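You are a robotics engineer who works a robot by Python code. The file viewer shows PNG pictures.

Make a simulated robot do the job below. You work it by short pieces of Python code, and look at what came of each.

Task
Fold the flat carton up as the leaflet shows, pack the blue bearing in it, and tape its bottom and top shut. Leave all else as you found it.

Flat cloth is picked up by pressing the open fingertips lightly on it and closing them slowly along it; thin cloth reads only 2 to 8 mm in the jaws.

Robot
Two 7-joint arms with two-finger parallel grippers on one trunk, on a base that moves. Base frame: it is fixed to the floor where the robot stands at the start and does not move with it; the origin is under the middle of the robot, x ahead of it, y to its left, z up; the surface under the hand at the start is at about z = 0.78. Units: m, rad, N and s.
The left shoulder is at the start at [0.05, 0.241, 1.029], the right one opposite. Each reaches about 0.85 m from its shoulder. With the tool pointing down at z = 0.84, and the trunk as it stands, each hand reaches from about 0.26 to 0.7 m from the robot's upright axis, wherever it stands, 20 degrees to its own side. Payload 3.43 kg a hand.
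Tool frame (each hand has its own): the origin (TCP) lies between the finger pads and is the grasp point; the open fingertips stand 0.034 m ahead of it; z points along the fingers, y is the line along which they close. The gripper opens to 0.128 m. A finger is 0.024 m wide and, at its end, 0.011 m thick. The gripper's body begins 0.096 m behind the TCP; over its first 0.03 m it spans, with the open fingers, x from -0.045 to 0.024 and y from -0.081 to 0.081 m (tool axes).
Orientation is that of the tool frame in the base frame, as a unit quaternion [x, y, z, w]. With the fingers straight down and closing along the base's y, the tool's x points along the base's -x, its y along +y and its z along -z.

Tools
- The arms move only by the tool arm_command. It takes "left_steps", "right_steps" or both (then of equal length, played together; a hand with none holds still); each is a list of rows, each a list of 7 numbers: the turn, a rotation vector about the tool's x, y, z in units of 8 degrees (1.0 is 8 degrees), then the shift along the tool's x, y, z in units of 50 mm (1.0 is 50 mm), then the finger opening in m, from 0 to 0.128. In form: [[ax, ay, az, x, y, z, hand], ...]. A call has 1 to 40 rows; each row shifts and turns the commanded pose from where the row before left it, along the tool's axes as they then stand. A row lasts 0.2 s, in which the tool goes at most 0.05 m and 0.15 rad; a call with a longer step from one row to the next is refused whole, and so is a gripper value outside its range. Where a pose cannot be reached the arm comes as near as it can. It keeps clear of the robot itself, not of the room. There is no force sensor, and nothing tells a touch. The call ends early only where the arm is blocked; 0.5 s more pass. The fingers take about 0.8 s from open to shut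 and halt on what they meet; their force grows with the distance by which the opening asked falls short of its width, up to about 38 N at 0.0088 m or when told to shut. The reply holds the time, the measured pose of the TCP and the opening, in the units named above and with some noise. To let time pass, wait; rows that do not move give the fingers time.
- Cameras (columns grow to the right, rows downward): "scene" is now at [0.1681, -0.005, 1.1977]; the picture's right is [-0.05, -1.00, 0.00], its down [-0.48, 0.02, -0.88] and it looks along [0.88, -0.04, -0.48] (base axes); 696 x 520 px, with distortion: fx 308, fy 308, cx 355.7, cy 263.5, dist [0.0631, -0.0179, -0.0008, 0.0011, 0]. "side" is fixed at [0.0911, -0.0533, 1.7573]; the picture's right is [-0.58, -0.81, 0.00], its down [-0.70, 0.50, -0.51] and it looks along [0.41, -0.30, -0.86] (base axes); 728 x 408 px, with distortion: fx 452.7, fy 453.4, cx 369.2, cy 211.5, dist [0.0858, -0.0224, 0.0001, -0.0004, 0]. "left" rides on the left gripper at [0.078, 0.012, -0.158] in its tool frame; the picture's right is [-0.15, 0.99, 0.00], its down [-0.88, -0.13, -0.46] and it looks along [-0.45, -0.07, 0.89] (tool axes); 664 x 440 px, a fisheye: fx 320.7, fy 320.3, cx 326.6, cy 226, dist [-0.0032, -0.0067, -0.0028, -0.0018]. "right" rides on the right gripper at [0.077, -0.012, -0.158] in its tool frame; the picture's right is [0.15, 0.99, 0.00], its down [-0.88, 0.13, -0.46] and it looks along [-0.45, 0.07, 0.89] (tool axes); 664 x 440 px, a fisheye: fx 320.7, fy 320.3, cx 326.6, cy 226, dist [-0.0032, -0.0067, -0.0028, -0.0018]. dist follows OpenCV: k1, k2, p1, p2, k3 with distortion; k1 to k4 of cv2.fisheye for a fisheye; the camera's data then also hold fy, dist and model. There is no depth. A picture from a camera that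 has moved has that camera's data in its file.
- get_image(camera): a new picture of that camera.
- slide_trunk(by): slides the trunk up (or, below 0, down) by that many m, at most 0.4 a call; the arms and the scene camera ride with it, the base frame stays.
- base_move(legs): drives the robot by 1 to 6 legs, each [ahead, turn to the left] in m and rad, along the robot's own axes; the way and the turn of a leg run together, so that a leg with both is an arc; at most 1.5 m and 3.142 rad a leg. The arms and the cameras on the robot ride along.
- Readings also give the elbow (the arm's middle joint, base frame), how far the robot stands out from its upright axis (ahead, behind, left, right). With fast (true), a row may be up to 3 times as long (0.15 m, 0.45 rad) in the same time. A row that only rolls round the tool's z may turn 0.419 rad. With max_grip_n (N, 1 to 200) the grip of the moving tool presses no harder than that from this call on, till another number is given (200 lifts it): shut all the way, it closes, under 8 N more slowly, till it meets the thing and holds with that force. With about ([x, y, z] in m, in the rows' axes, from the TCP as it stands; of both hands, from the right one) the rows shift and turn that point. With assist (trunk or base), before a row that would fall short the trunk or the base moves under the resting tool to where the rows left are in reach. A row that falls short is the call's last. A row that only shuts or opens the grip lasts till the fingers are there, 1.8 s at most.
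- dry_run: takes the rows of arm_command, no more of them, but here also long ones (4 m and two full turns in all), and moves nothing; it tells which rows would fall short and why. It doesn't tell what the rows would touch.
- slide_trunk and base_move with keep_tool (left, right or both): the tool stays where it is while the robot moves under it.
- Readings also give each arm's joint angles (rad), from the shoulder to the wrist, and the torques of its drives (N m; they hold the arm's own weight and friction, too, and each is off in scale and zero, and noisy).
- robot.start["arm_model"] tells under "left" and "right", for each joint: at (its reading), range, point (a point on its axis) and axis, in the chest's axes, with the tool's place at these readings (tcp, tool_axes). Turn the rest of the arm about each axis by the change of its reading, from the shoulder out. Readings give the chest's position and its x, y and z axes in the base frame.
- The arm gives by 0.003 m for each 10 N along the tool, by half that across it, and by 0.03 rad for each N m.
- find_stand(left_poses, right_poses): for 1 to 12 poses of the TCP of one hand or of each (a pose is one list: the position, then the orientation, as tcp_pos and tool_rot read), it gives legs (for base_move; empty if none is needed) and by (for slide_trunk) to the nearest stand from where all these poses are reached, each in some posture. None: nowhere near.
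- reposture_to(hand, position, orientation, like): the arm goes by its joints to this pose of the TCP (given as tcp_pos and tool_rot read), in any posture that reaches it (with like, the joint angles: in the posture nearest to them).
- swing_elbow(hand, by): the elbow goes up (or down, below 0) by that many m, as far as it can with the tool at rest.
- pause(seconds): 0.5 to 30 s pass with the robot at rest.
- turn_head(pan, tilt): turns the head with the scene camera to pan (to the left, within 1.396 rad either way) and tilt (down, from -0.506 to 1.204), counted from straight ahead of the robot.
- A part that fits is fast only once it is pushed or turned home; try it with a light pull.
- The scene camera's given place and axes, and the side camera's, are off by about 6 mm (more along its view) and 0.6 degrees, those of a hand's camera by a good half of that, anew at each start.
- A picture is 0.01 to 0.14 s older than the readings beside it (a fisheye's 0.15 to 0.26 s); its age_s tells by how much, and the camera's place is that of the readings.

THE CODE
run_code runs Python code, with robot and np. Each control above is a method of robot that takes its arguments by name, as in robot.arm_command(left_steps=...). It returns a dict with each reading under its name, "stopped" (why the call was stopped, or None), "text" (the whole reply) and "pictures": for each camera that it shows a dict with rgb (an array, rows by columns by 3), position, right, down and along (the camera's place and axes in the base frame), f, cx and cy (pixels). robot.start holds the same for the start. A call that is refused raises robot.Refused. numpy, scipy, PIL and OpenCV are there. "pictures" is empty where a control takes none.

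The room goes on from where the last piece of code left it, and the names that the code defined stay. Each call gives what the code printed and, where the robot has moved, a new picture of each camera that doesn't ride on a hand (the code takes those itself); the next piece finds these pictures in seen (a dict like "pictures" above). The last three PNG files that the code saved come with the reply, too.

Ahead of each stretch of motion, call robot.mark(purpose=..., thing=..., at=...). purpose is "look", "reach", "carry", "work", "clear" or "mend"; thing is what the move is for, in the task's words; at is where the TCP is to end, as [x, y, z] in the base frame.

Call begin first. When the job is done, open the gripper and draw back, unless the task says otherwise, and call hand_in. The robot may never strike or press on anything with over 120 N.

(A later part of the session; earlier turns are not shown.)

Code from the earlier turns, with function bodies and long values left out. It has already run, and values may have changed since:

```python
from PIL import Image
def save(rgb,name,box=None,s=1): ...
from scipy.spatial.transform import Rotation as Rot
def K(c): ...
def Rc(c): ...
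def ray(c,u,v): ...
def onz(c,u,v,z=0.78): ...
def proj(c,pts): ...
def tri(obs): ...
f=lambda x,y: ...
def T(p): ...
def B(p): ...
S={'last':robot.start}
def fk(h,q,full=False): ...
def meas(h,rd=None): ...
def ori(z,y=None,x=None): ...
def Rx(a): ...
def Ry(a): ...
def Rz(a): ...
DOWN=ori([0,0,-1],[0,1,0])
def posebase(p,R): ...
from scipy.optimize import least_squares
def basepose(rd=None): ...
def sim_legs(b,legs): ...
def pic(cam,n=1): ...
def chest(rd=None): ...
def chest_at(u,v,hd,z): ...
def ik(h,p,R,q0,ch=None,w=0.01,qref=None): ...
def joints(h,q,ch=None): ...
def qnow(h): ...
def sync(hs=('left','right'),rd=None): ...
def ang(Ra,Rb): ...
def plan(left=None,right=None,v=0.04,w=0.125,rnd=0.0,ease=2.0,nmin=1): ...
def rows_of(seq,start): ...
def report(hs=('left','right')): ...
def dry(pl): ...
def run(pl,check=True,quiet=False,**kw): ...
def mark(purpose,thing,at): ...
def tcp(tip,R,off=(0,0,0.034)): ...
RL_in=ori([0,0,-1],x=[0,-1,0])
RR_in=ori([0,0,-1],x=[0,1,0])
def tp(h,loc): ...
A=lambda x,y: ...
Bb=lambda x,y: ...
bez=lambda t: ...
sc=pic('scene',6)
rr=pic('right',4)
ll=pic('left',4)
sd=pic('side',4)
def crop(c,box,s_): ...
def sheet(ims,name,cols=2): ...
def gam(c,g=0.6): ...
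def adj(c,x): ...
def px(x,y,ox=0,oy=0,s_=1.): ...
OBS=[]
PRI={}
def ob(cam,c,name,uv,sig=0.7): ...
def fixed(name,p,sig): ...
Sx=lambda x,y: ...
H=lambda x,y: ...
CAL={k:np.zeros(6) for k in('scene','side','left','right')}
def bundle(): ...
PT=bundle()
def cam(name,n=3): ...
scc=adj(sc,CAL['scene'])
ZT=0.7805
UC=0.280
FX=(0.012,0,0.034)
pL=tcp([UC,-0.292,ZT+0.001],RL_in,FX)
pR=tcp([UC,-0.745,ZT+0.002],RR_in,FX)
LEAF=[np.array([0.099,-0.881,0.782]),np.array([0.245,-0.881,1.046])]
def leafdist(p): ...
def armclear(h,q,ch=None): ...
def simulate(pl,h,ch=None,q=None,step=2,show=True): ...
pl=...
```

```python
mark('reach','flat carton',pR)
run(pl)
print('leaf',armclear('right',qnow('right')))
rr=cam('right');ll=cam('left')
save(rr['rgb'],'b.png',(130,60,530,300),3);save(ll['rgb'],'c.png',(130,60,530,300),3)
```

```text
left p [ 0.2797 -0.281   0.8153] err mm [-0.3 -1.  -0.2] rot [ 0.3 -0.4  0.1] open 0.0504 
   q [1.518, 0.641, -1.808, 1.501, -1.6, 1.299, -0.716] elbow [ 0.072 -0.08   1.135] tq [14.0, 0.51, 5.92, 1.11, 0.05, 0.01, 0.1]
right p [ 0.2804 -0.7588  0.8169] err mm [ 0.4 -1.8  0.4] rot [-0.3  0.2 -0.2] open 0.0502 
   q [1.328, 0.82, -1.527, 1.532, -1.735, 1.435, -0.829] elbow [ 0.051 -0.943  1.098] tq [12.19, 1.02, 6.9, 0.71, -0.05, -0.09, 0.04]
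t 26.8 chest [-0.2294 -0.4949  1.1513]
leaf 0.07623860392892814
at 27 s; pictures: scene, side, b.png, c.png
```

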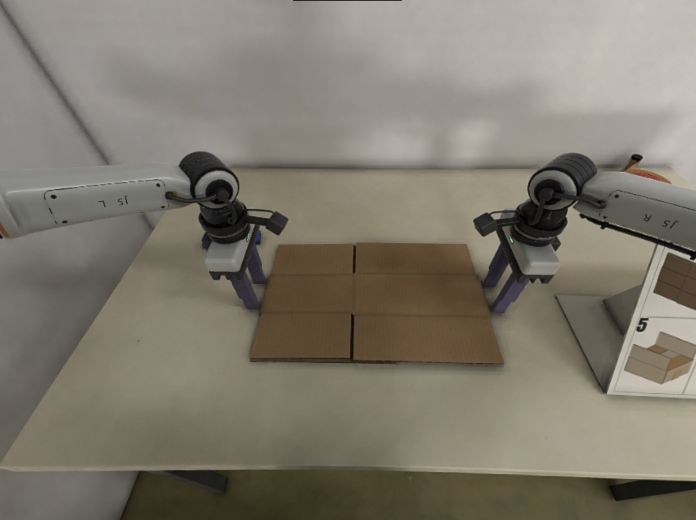

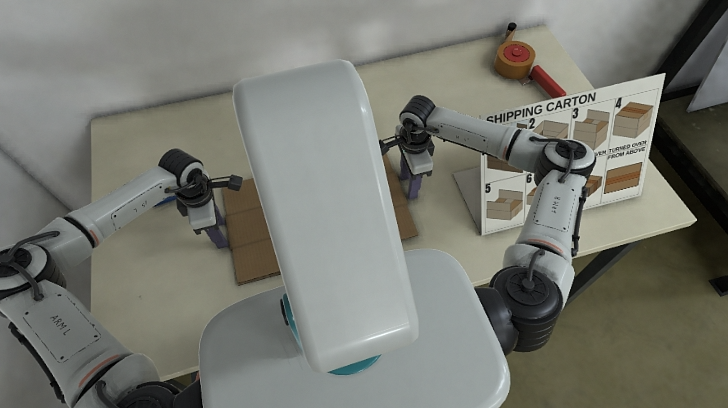

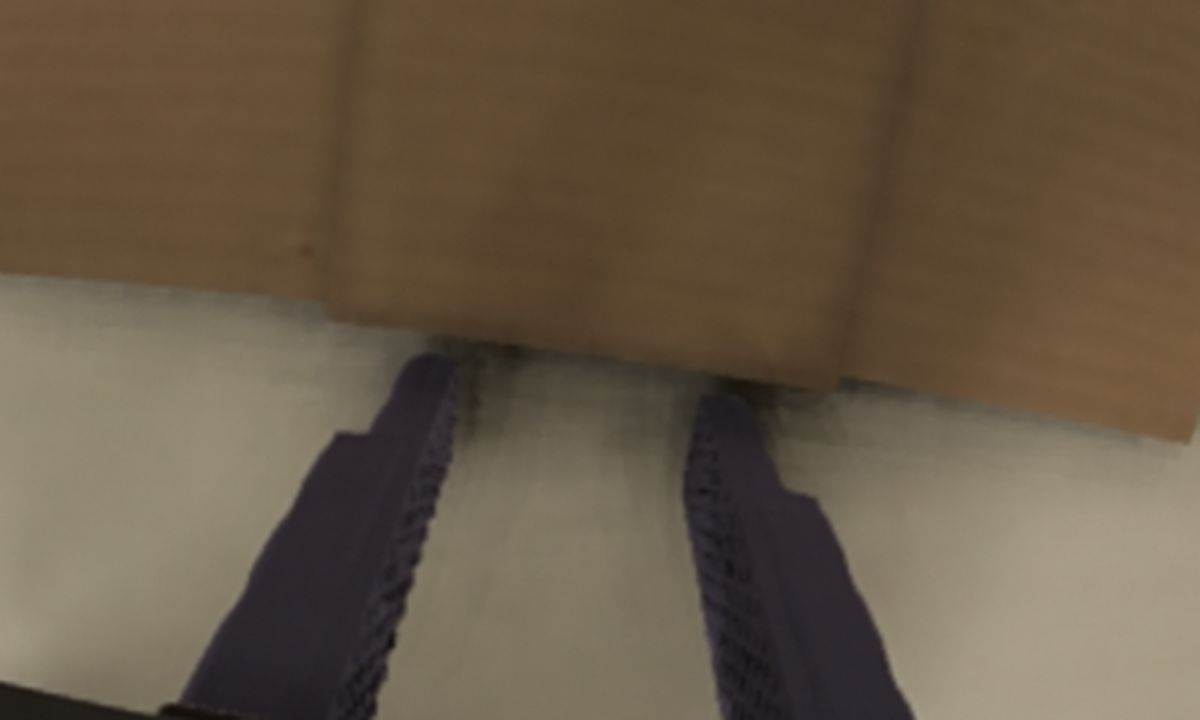

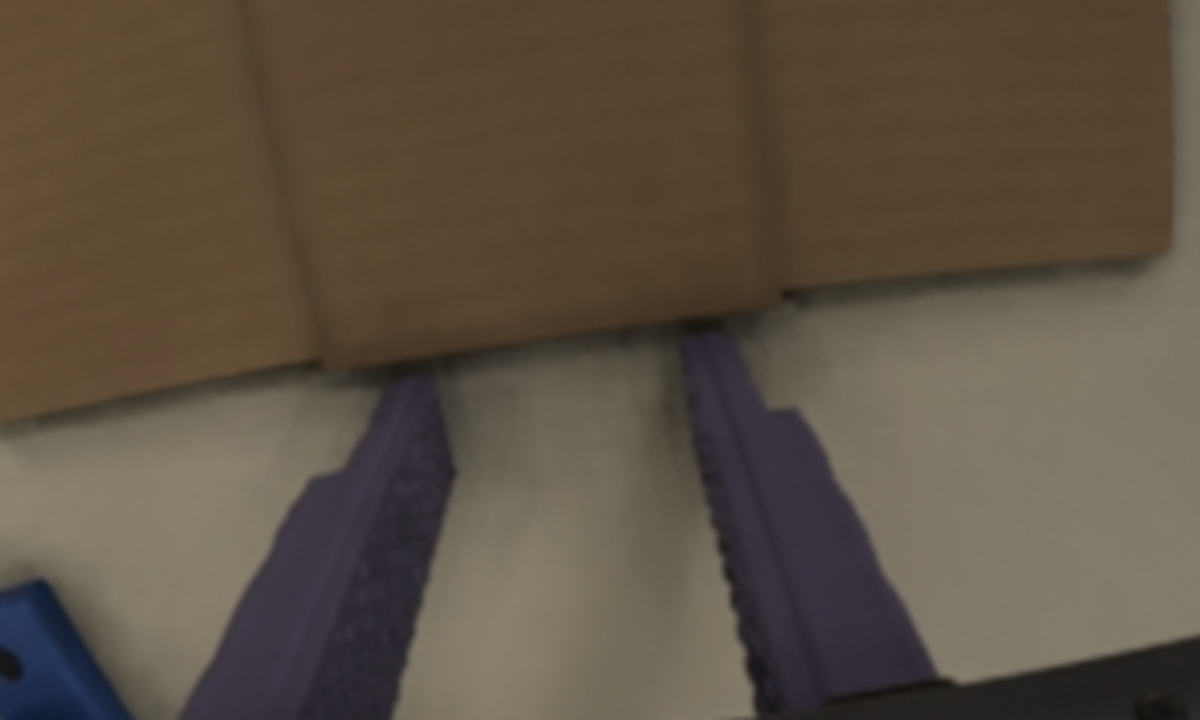

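```python
WB,LB=0.180,0.260
VL=-0.298
def rtip(th,dl):
    t=np.deg2rad(th);t0=np.deg2rad(3)
    return np.array([UC,VL-LB-WB*np.cos(t)+0.0018+dl,ZT+0.002+WB*(np.sin(t)-np.sin(t0))])
pL2=tcp([UC,VL-0.001,ZT-0.0005],RL_in,FX)
ths=[3,6,10,14,18,22,25]
R_=[(tcp(rtip(t,0.0045-0.001*(t-3)/22),RR_in,FX),RR_in) for t in ths]
mark('work','flat carton',R_[-1][0])
run(plan(left=[(pL2,RL_in)],right=R_,v=[0.004]+[0.008]*6))
rr=cam('right');ll=cam('left')
save(rr['rgb'],'b.png',None,1.5);save(ll['rgb'],'c.png',None,1.5)
```

```text
left p [ 0.28   -0.2816  0.8153] err mm [-0.   5.4  1.3] rot [ 1.5 -0.3  0.1] open 0.0505 
   q [1.518, 0.625, -1.813, 1.491, -1.613, 1.311, -0.707] elbow [ 0.073 -0.08   1.133] tq [13.64, -5.91, 8.78, 4.31, 2.09, -2.68, 0.26]
right p [ 0.2807 -0.7371  0.8823] err mm [ 0.7 -9.2 -0.9] rot [-1.8  0.3 -0. ] open 0.0502 
   q [1.436, 0.78, -1.482, 1.58, -1.686, 1.592, -0.759] elbow [ 0.057 -0.935  1.123] tq [12.69, -8.05, 9.3, 4.13, 3.21, -3.01, 0.09]
t 30.1 chest [-0.2297 -0.4953  1.1513]
at 30 s; pictures: scene, side, b.png, c.png
```

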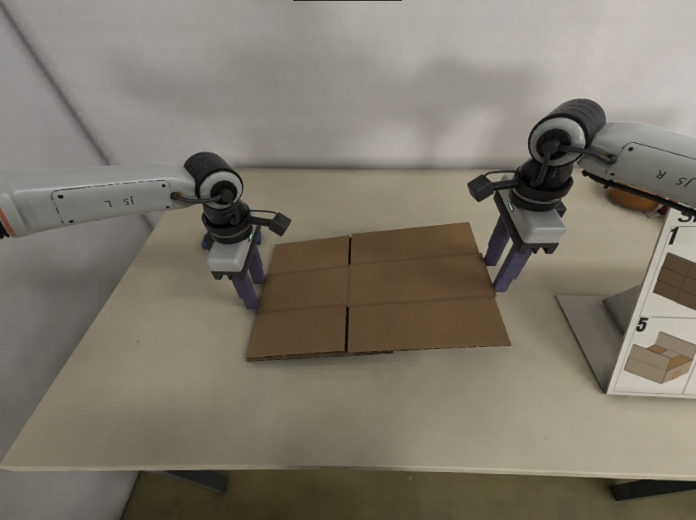

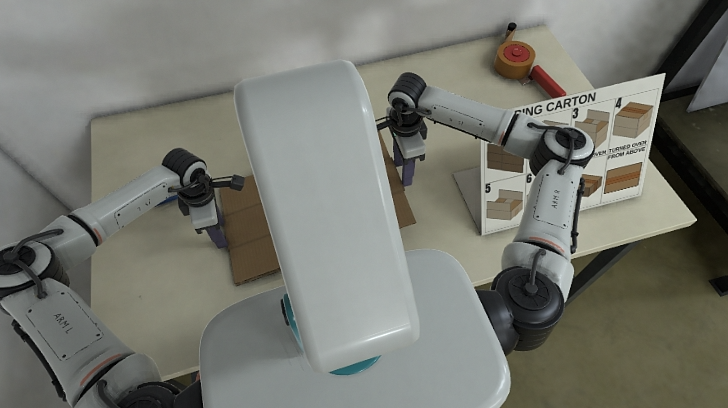

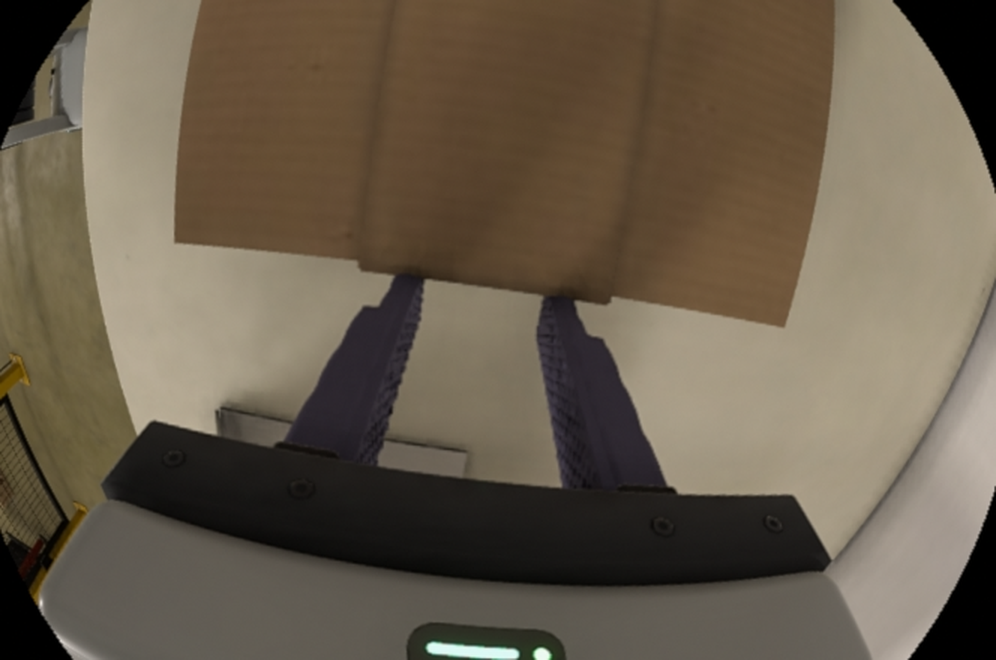

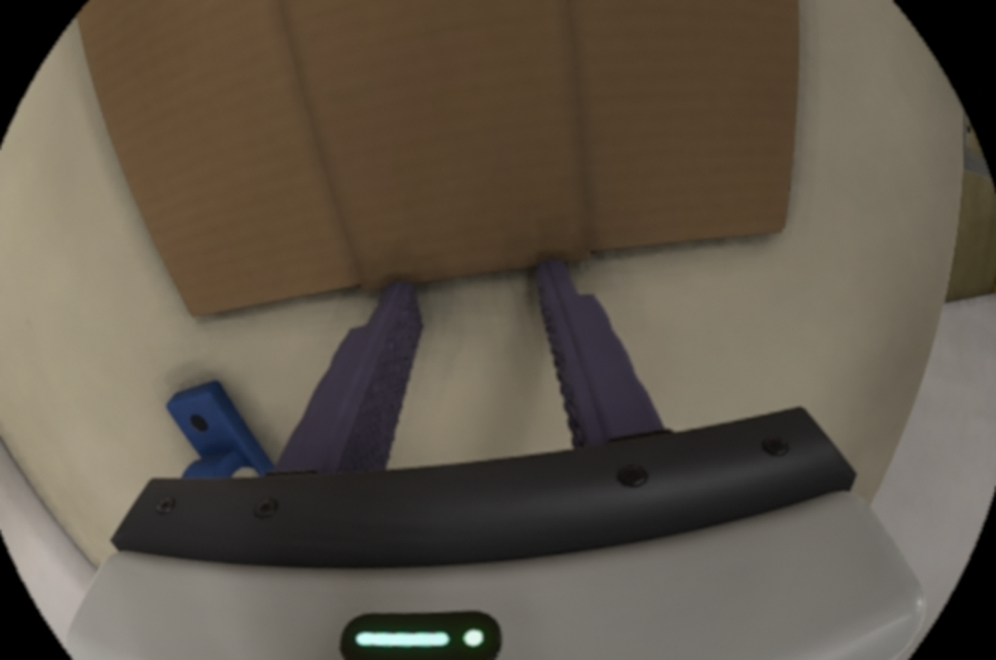

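```python
sc=cam('scene',6);save(gam(sc,.7)['rgb'],'a.png',(235,290,525,375),5)
def wrench(h,tq,q=None,ch=None):
    q=qnow(h) if q is None else q;c,C=ch or chest();p,R,pts,axs=fk(h,q,True)
    return p,R,pts,axs,C
def force_from(h,dtq,loc):
    p,R,pts,axs=fk(h,qnow(h),True);c,C=chest();pt=p+R@np.array(loc)
    J=np.array([np.cross(a,pt-o) for a,o in zip(axs,pts)]);F,*_=np.linalg.lstsq(J,dtq,rcond=None);return C@F,J@F-dtq
print(force_from('left',np.array([13.64,-5.91,8.78,4.31,2.09,-2.68,0.26])-[14.0,0.51,5.92,1.11,0.05,0.01,0.1],FX))
print(force_from('right',np.array([12.69,-8.05,9.3,4.13,3.21,-3.01,0.09])-[12.7,0.5,6.9,0.3,-0.05,-0.09,0.04],FX))
```

```text
(array([  0.6915, -12.8435,  -1.6353]), array([-0.2268,  0.2412,  0.3397,  0.0319,  0.0058, -0.0569, -0.1528]))
(array([-0.6123, 16.726 , -0.2928]), array([-0.2197,  0.3135,  0.2879,  0.2642, -0.0382, -0.2519, -0.0571]))
at 30 s; pictures: a.png
```

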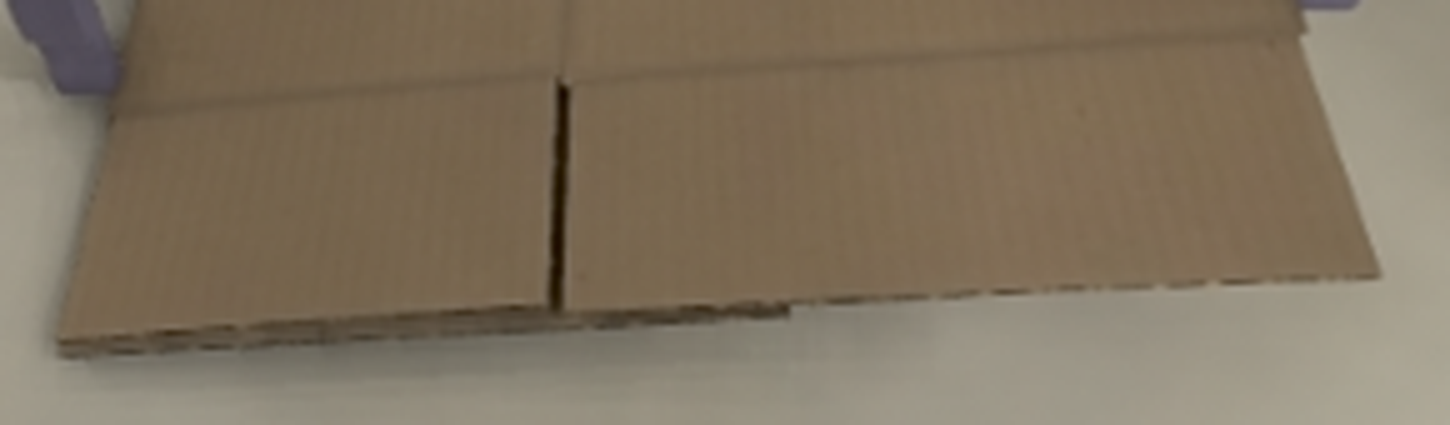

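```python
TQ0={'left':np.array([14.0,0.51,5.92,1.11,0.05,0.01,0.1]),'right':np.array([12.7,0.5,6.9,0.3,-0.05,-0.09,0.04])}
def F(h,loc=FX): return force_from(h,np.array(S['last'][h+'_joint torques'])-TQ0[h],loc)[0]
for a,b in((25,35),(35,43)):
    R_=[(tcp(rtip(t,0.0035),RR_in,FX),RR_in) for t in np.linspace(a,b,4)[1:]]
    mark('work','flat carton',R_[-1][0])
    run(plan(right=R_,v=0.008));report(('left',));f_=F('right');print('F',F('left'),f_)
    if f_[1]<15: break
```

```text
right p [ 0.2803 -0.7261  0.9108] err mm [  0.3 -14.    0.5] rot [-2.6  0.1 -0.1] open 0.0502 
   q [1.484, 0.749, -1.463, 1.583, -1.662, 1.656, -0.724] elbow [ 0.068 -0.926  1.134] tq [11.25, -13.84, 9.67, 4.79, 4.58, -5.14, 0.08]
t 31.7 chest [-0.23   -0.4937  1.1509]
left p [ 0.2813 -0.2752  0.8149] err mm [ 1.3 11.8  0.9] rot [ 2.2 -0.3  0.1] open 0.0505 
   q [1.522, 0.627, -1.819, 1.489, -1.618, 1.318, -0.709] elbow [ 0.072 -0.079  1.134] tq [13.24, -10.73, 10.91, 6.54, 3.55, -4.37, 0.45]
t 31.7 chest [-0.23   -0.4937  1.1509]
F [  1.1107 -22.172   -2.9428] [ 2.0865 27.8583 -5.8002]
right p [ 0.2788 -0.7141  0.9325] err mm [ -1.2 -17.8   2.7] rot [-3.2  0.2 -0.1] open 0.0502 
   q [1.52, 0.712, -1.45, 1.574, -1.644, 1.707, -0.696] elbow [ 0.078 -0.918  1.142] tq [10.2, -18.63, 10.28, 5.91, 6.17, -7.19, 0.25]
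t 33.0 chest [-0.2303 -0.494   1.1509]
left p [ 0.2802 -0.2701  0.8156] err mm [ 0.2 16.9  1.6] rot [ 3.  -0.3  0.2] open 0.0505 
   q [1.524, 0.627, -1.822, 1.485, -1.625, 1.326, -0.71] elbow [ 0.074 -0.081  1.132] tq [12.76, -14.84, 12.98, 8.71, 4.98, -5.9, 0.49]
t 33.0 chest [-0.2303 -0.494   1.1509]
F [  1.0341 -30.4157  -3.7632] [ 2.2986 37.9569 -8.6831]
at 33 s; pictures: scene, side
```

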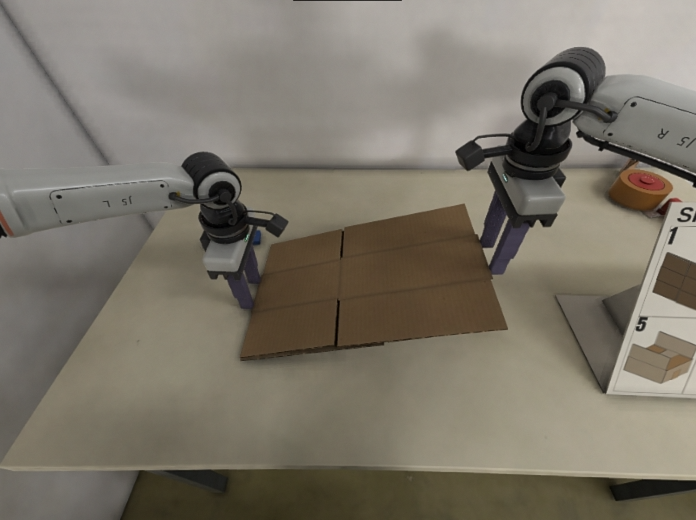

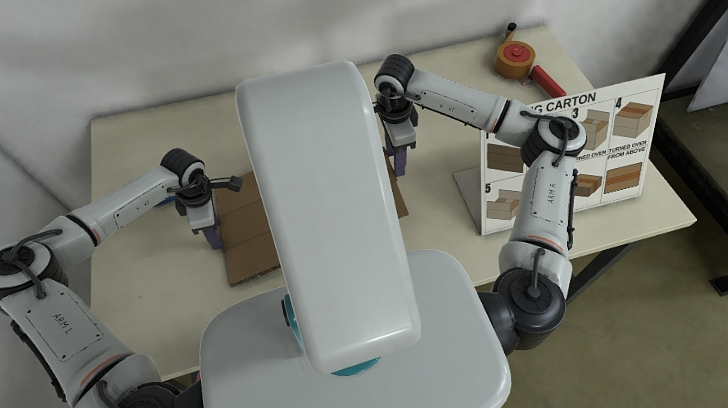

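```python
sc=cam('scene',6);save(gam(sc,.7)['rgb'],'a.png',(230,280,520,375),5)
rr=cam('right');ll=cam('left')
save(rr['rgb'],'b.png',(100,60,560,300),3);save(ll['rgb'],'c.png',(100,60,560,300),3)
```

```text
at 33 s; pictures: a.png, b.png, c.png
```

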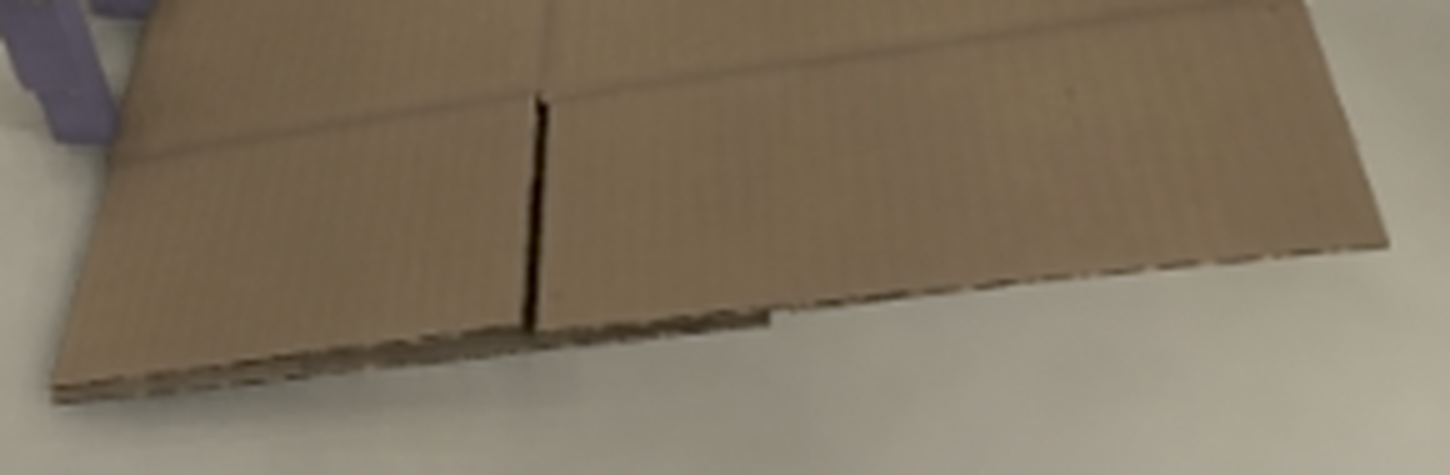

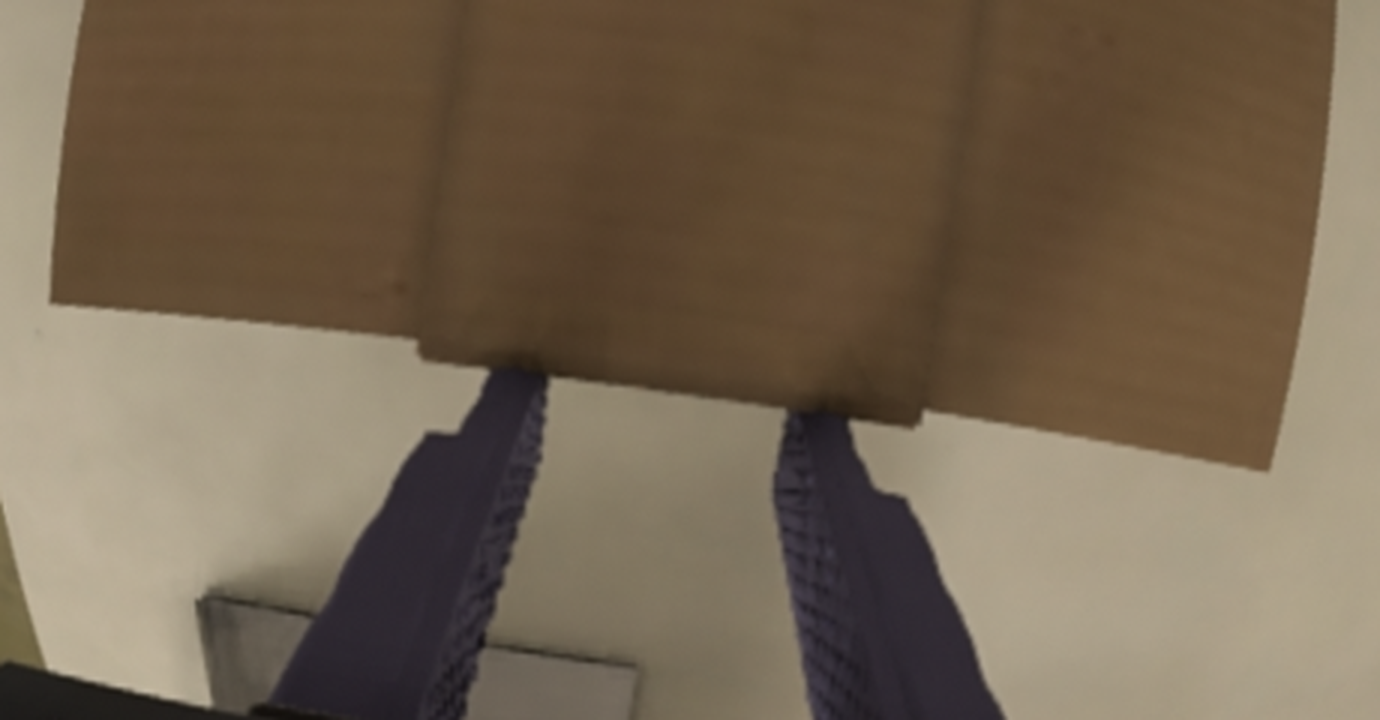

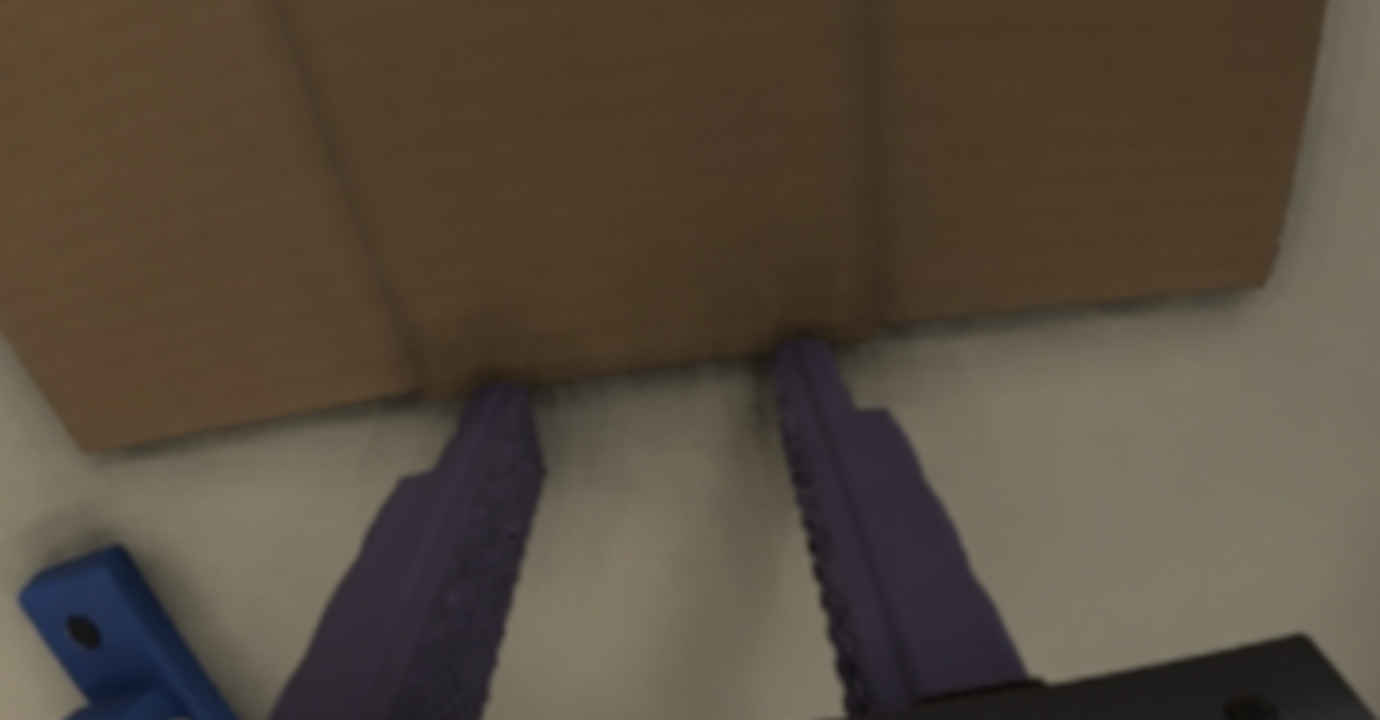

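```python
sc0=sc
S['last']=robot.pause(seconds=6);report();print(F('left'),F('right'))
sc=cam('scene',6)
sheet([crop(gam(sc0,.7),(300,330,400,360),14),crop(gam(sc,.7),(300,330,400,360),14)],'a.png',1)
```

```text
left p [ 0.2809 -0.2699  0.8153] err mm [ 0.9 17.1  1.3] rot [ 3.2 -0.3  0.2] open 0.0505 
   q [1.524, 0.627, -1.824, 1.485, -1.627, 1.328, -0.71] elbow [ 0.074 -0.081  1.132] tq [12.69, -15.39, 13.47, 9.33, 5.2, -6.25, 0.48]
right p [ 0.2804 -0.714   0.9318] err mm [  0.4 -17.7   2. ] rot [-3.2  0.2 -0.1] open 0.0502 
   q [1.522, 0.712, -1.449, 1.573, -1.642, 1.707, -0.696] elbow [ 0.073 -0.915  1.138] tq [10.16, -17.25, 9.85, 6.14, 5.88, -6.91, 0.2]
t 39.0 chest [-0.2303 -0.4937  1.1509]
[  0.7134 -31.8467  -3.5246] [ 1.3077 35.6663 -8.1869]
at 39 s; pictures: scene, side, a.png
```

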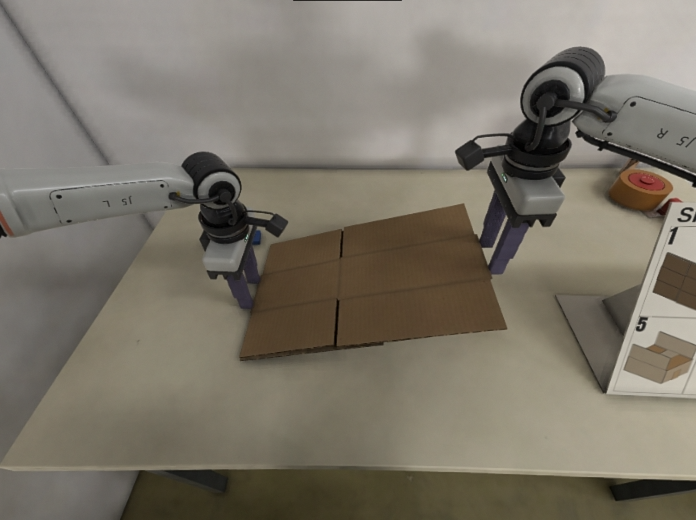

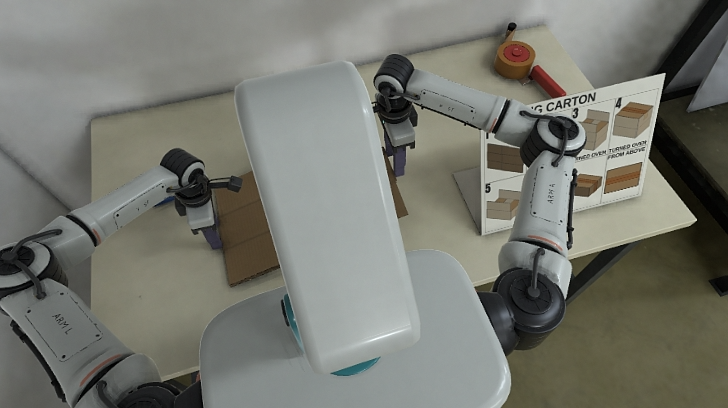

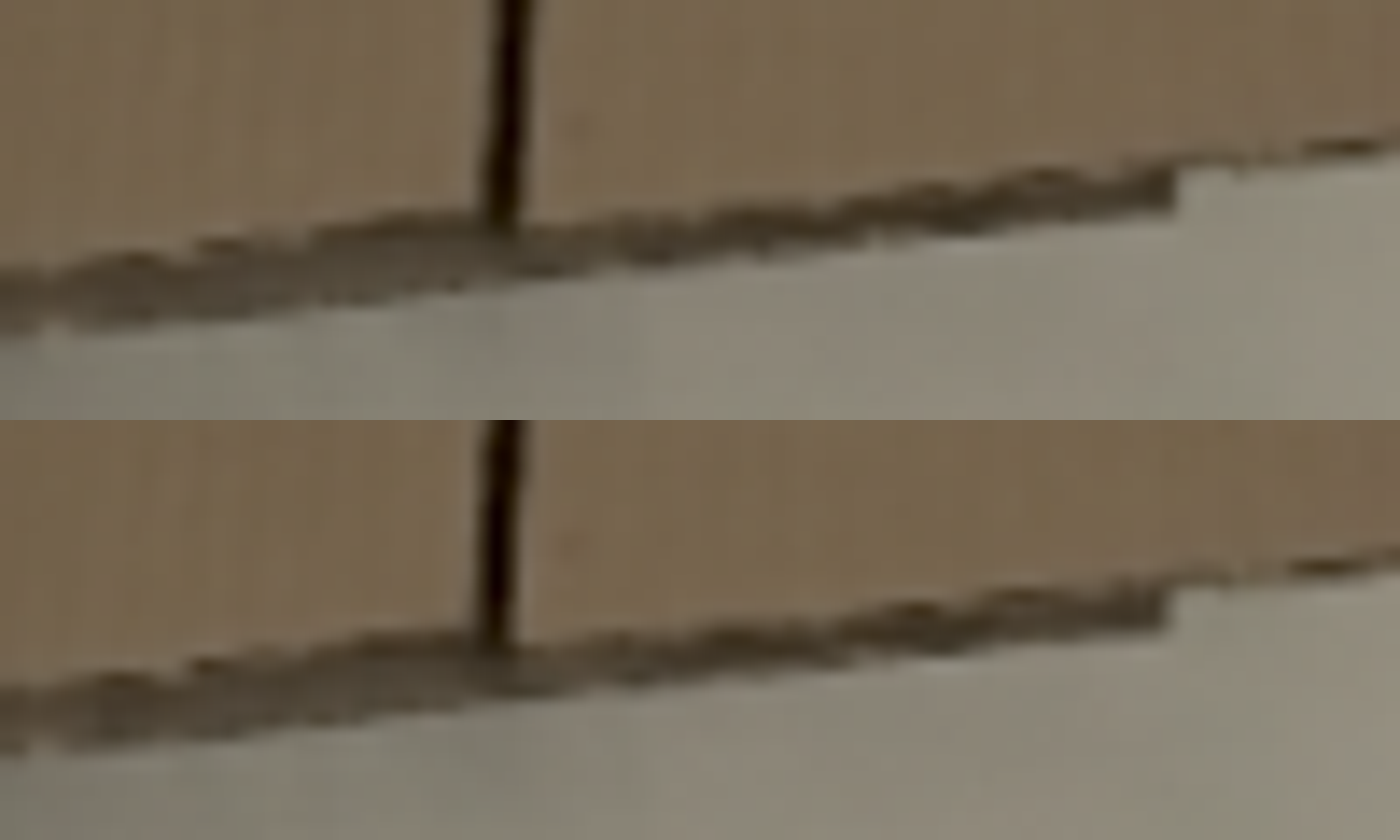

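```python
R_=[(tcp(rtip(t,0.0035),RR_in,FX),RR_in) for t in (37,30,24,18,12,7,3)]
mark('mend','flat carton',R_[-1][0])
run(plan(right=R_,v=0.018))
pL3=np.array([0.105,-0.435,0.84])
pR3=tcp([0.215,-0.744,ZT+0.002],RR_in,FX)
mark('reach','flat carton',pL3)
pl=plan(left=[(pL2+[0,0.006,0.004],RL_in),(pL2+[-0.02,0.005,0.04],RL_in),([0.15,-0.36,0.875],Rz(30)@DOWN,0.05),(pL3,DOWN,0.05)],
        right=[(R_[-1][0]+[0,-0.012,0],RR_in),(R_[-1][0]+[-0.01,-0.013,0.001],RR_in,0.06),(pR3+[0.015,0,0.001],RR_in,0.09),(pR3,RR_in,0.10)],v=[0.01,0.03,0.04,0.03],rnd=0.5)
run(pl)
ll=cam('left');rr=cam('right')
save(ll['rgb'],'b.png',None,1.8);save(rr['rgb'],'c.png',None,1.6)
```

```text
right p [ 0.2806 -0.7486  0.8161] err mm [ 0.6 -4.1 -0.4] rot [-0.7  0.2  0.1] open 0.0502 
   q [1.34, 0.796, -1.541, 1.538, -1.737, 1.442, -0.803] elbow [ 0.052 -0.938  1.094] tq [11.84, -2.62, 7.21, 1.83, 0.87, -1.15, -0.12]
t 41.3 chest [-0.23   -0.4937  1.1489]
left p [ 0.1042 -0.4362  0.8391] err mm [-0.8 -1.2 -0.9] rot [ 0.  -0.2 -0.1] open 0.0506 
   q [1.592, 0.393, -1.854, 2.056, -1.688, 1.323, -1.489] elbow [ 0.109 -0.146  1.152] tq [11.07, -0.11, 5.19, 0.9, 0.02, 0.16, 0.12]
right p [ 0.2153 -0.7567  0.8173] err mm [ 0.3 -0.7  0.8] rot [-0.2 -0.   0.4] open 0.1003 
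   q [1.311, 0.967, -1.555, 1.829, -1.768, 1.421, -0.681] elbow [ 0.016 -0.976  1.105] tq [10.81, 1.14, 6.51, 0.7, -0.01, -0.04, -0.03]
t 45.2 chest [-0.2303 -0.4935  1.1508]
at 45 s; pictures: scene, side, b.png, c.png
```

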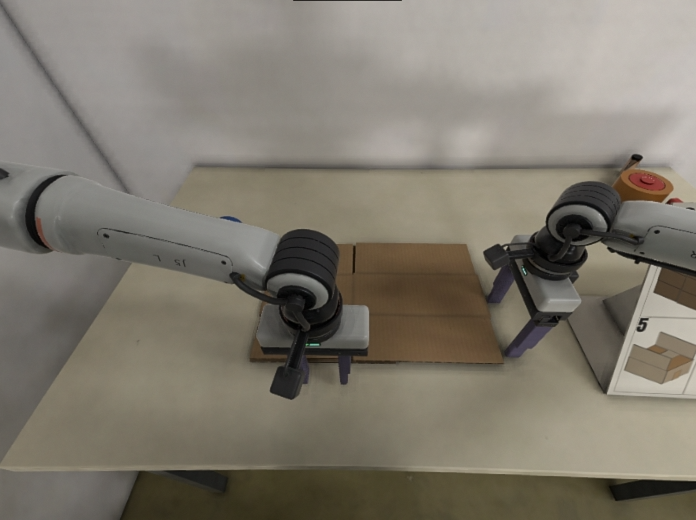

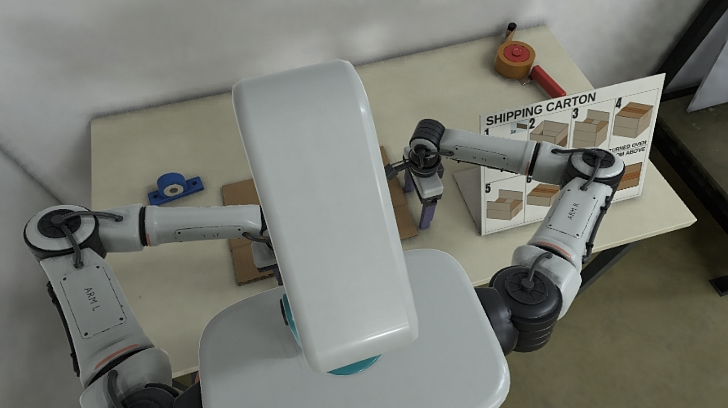

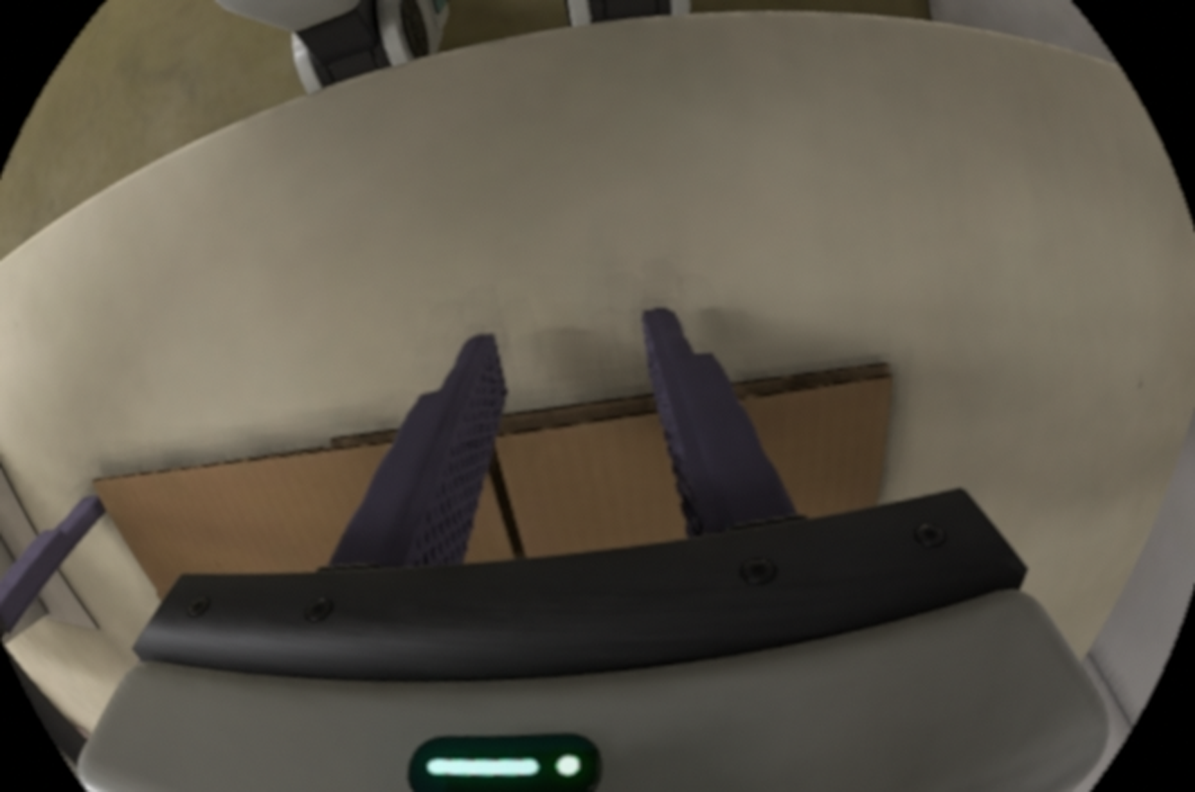

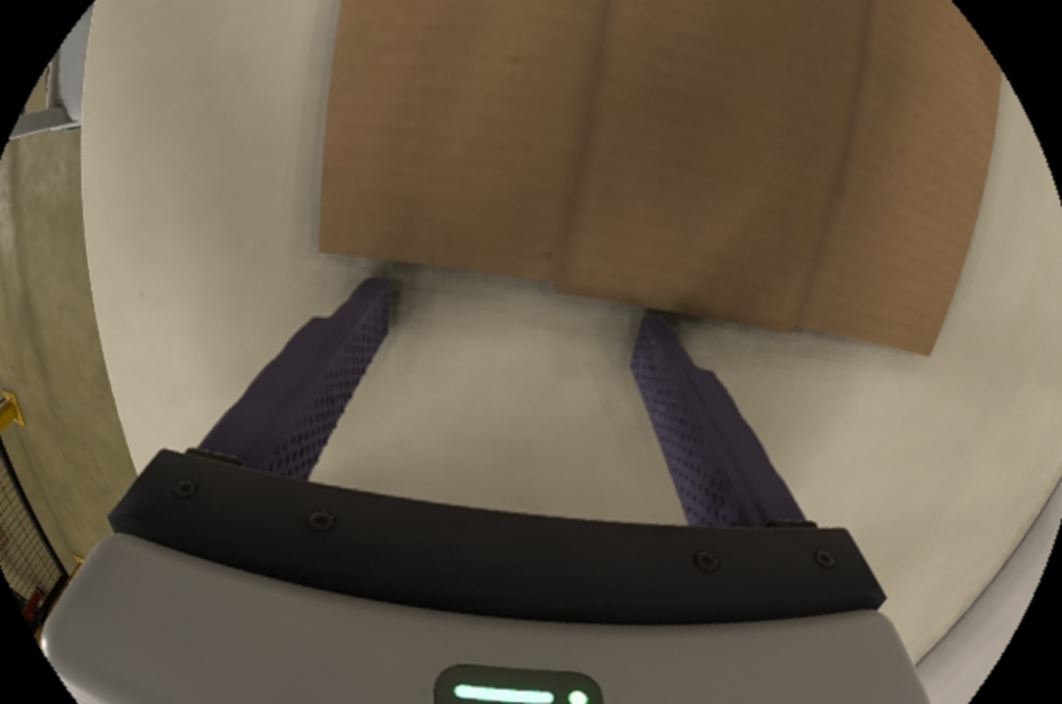

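```python
ll=cam('left',6);sc=cam('scene',6)
save(gam(ll,.7)['rgb'],'a.png',(170,185,510,265),4.3)
save(gam(ll,.7)['rgb'],'b.png',(265,205,375,255),12)
```

```text
at 45 s; pictures: a.png, b.png
```

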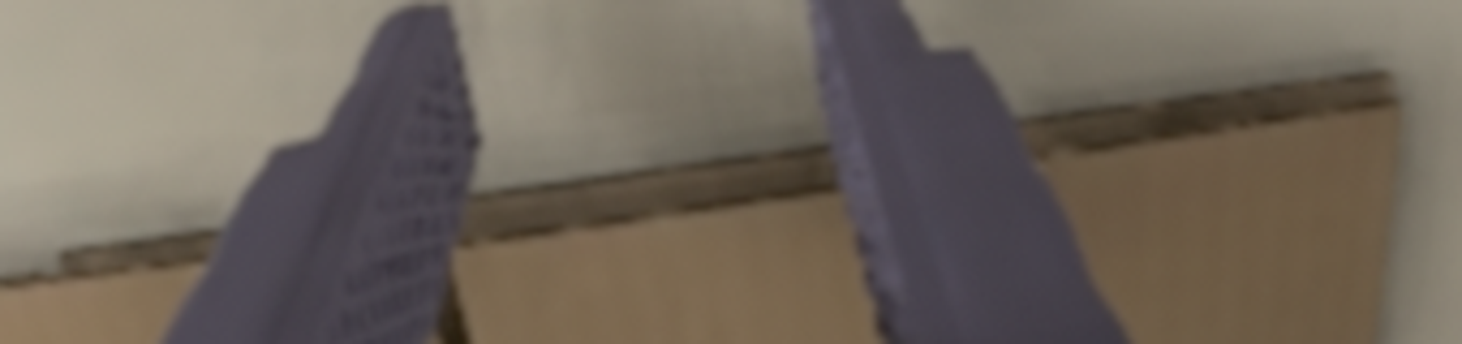

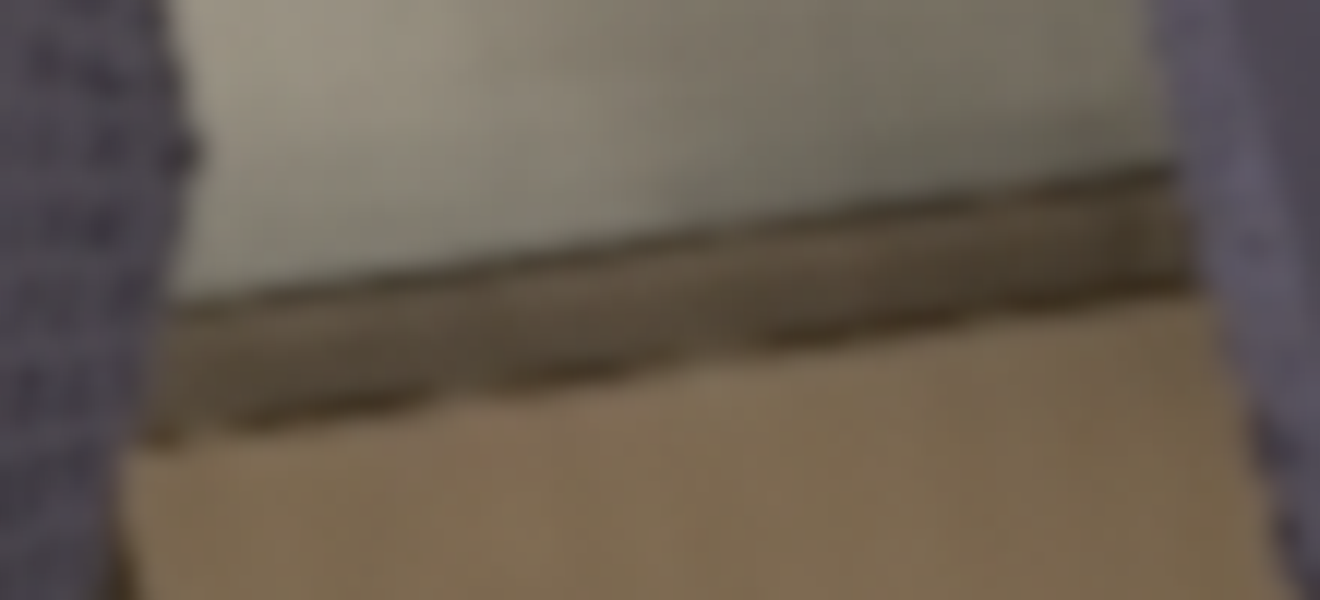

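```python
e1=T(onz(ll,*px(300,432,265,205,12),0.7925));e2=T(onz(ll,*px(1150,298,265,205,12),0.7905));e3=T(onz(ll,*px(300,305,265,205,12),0.784));e4=T(onz(ll,*px(1150,182,265,205,12),0.784))
print(e1,e2,e3,e4,T(onz(ll,*px(455,262,170,185,4.3),0.793)))
ZT=0.781
ue=(e1[0]+e2[0])/2
TOE=(-0.012,0,0.034)
pa=tcp([ue-0.010,-0.42,0.7875],DOWN,TOE);pb=tcp([ue+0.0025,-0.42,0.7870],DOWN,TOE)
mark('reach','flat carton',pb)
run(plan(left=[(pa,DOWN),(pb,DOWN)],v=[0.015,0.006]))
TQ0['left']=np.array(S['last']['left_joint torques']);TQ0['right']=np.array(S['last']['right_joint torques'])
l1=cam('left',3)
mark('work','flat carton',pb-[0,0,0.004])
run(plan(left=[(pb-[0,0,0.013],DOWN)],v=0.005));print(F('left',TOE))
l2=cam('left',3)
sheet([crop(gam(l1,.7),(220,150,440,250),6),crop(gam(l2,.7),(220,150,440,250),6)],'a.png',1)
rr=cam('right');save(rr['rgb'],'c.png',None,1.6)
```

```text
[ 0.1412 -0.4614  0.7925] [ 0.1409 -0.4093  0.7905] [ 0.1369 -0.4614  0.784 ] [ 0.1364 -0.4081  0.784 ] [ 0.1436 -0.4726  0.793 ]
left p [ 0.132  -0.419   0.8216] err mm [0.5 1.  0.6] rot [ 0.1 -0.1 -0.1] open 0.0506 
   q [1.564, 0.435, -1.878, 1.974, -1.707, 1.292, -1.602] elbow [ 0.101 -0.134  1.145] tq [12.01, -0.22, 5.67, 1.02, 0.03, 0.01, 0.1]
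t 46.8 chest [-0.2304 -0.4935  1.1508]
left p [ 0.1318 -0.418   0.817 ] err mm [0.3 2.  9. ] rot [ 0.1 -0.8 -0.1] open 0.0502 
   q [1.553, 0.431, -1.885, 1.974, -1.73, 1.285, -1.592] elbow [ 0.103 -0.134  1.139] tq [6.23, -0.55, 0.98, 0.56, -0.31, -1.26, 0.17]
t 48.1 chest [-0.2317 -0.4941  1.1511]
[  1.3753  -2.885  -19.428 ]
at 48 s; pictures: scene, side, a.png, c.png
```

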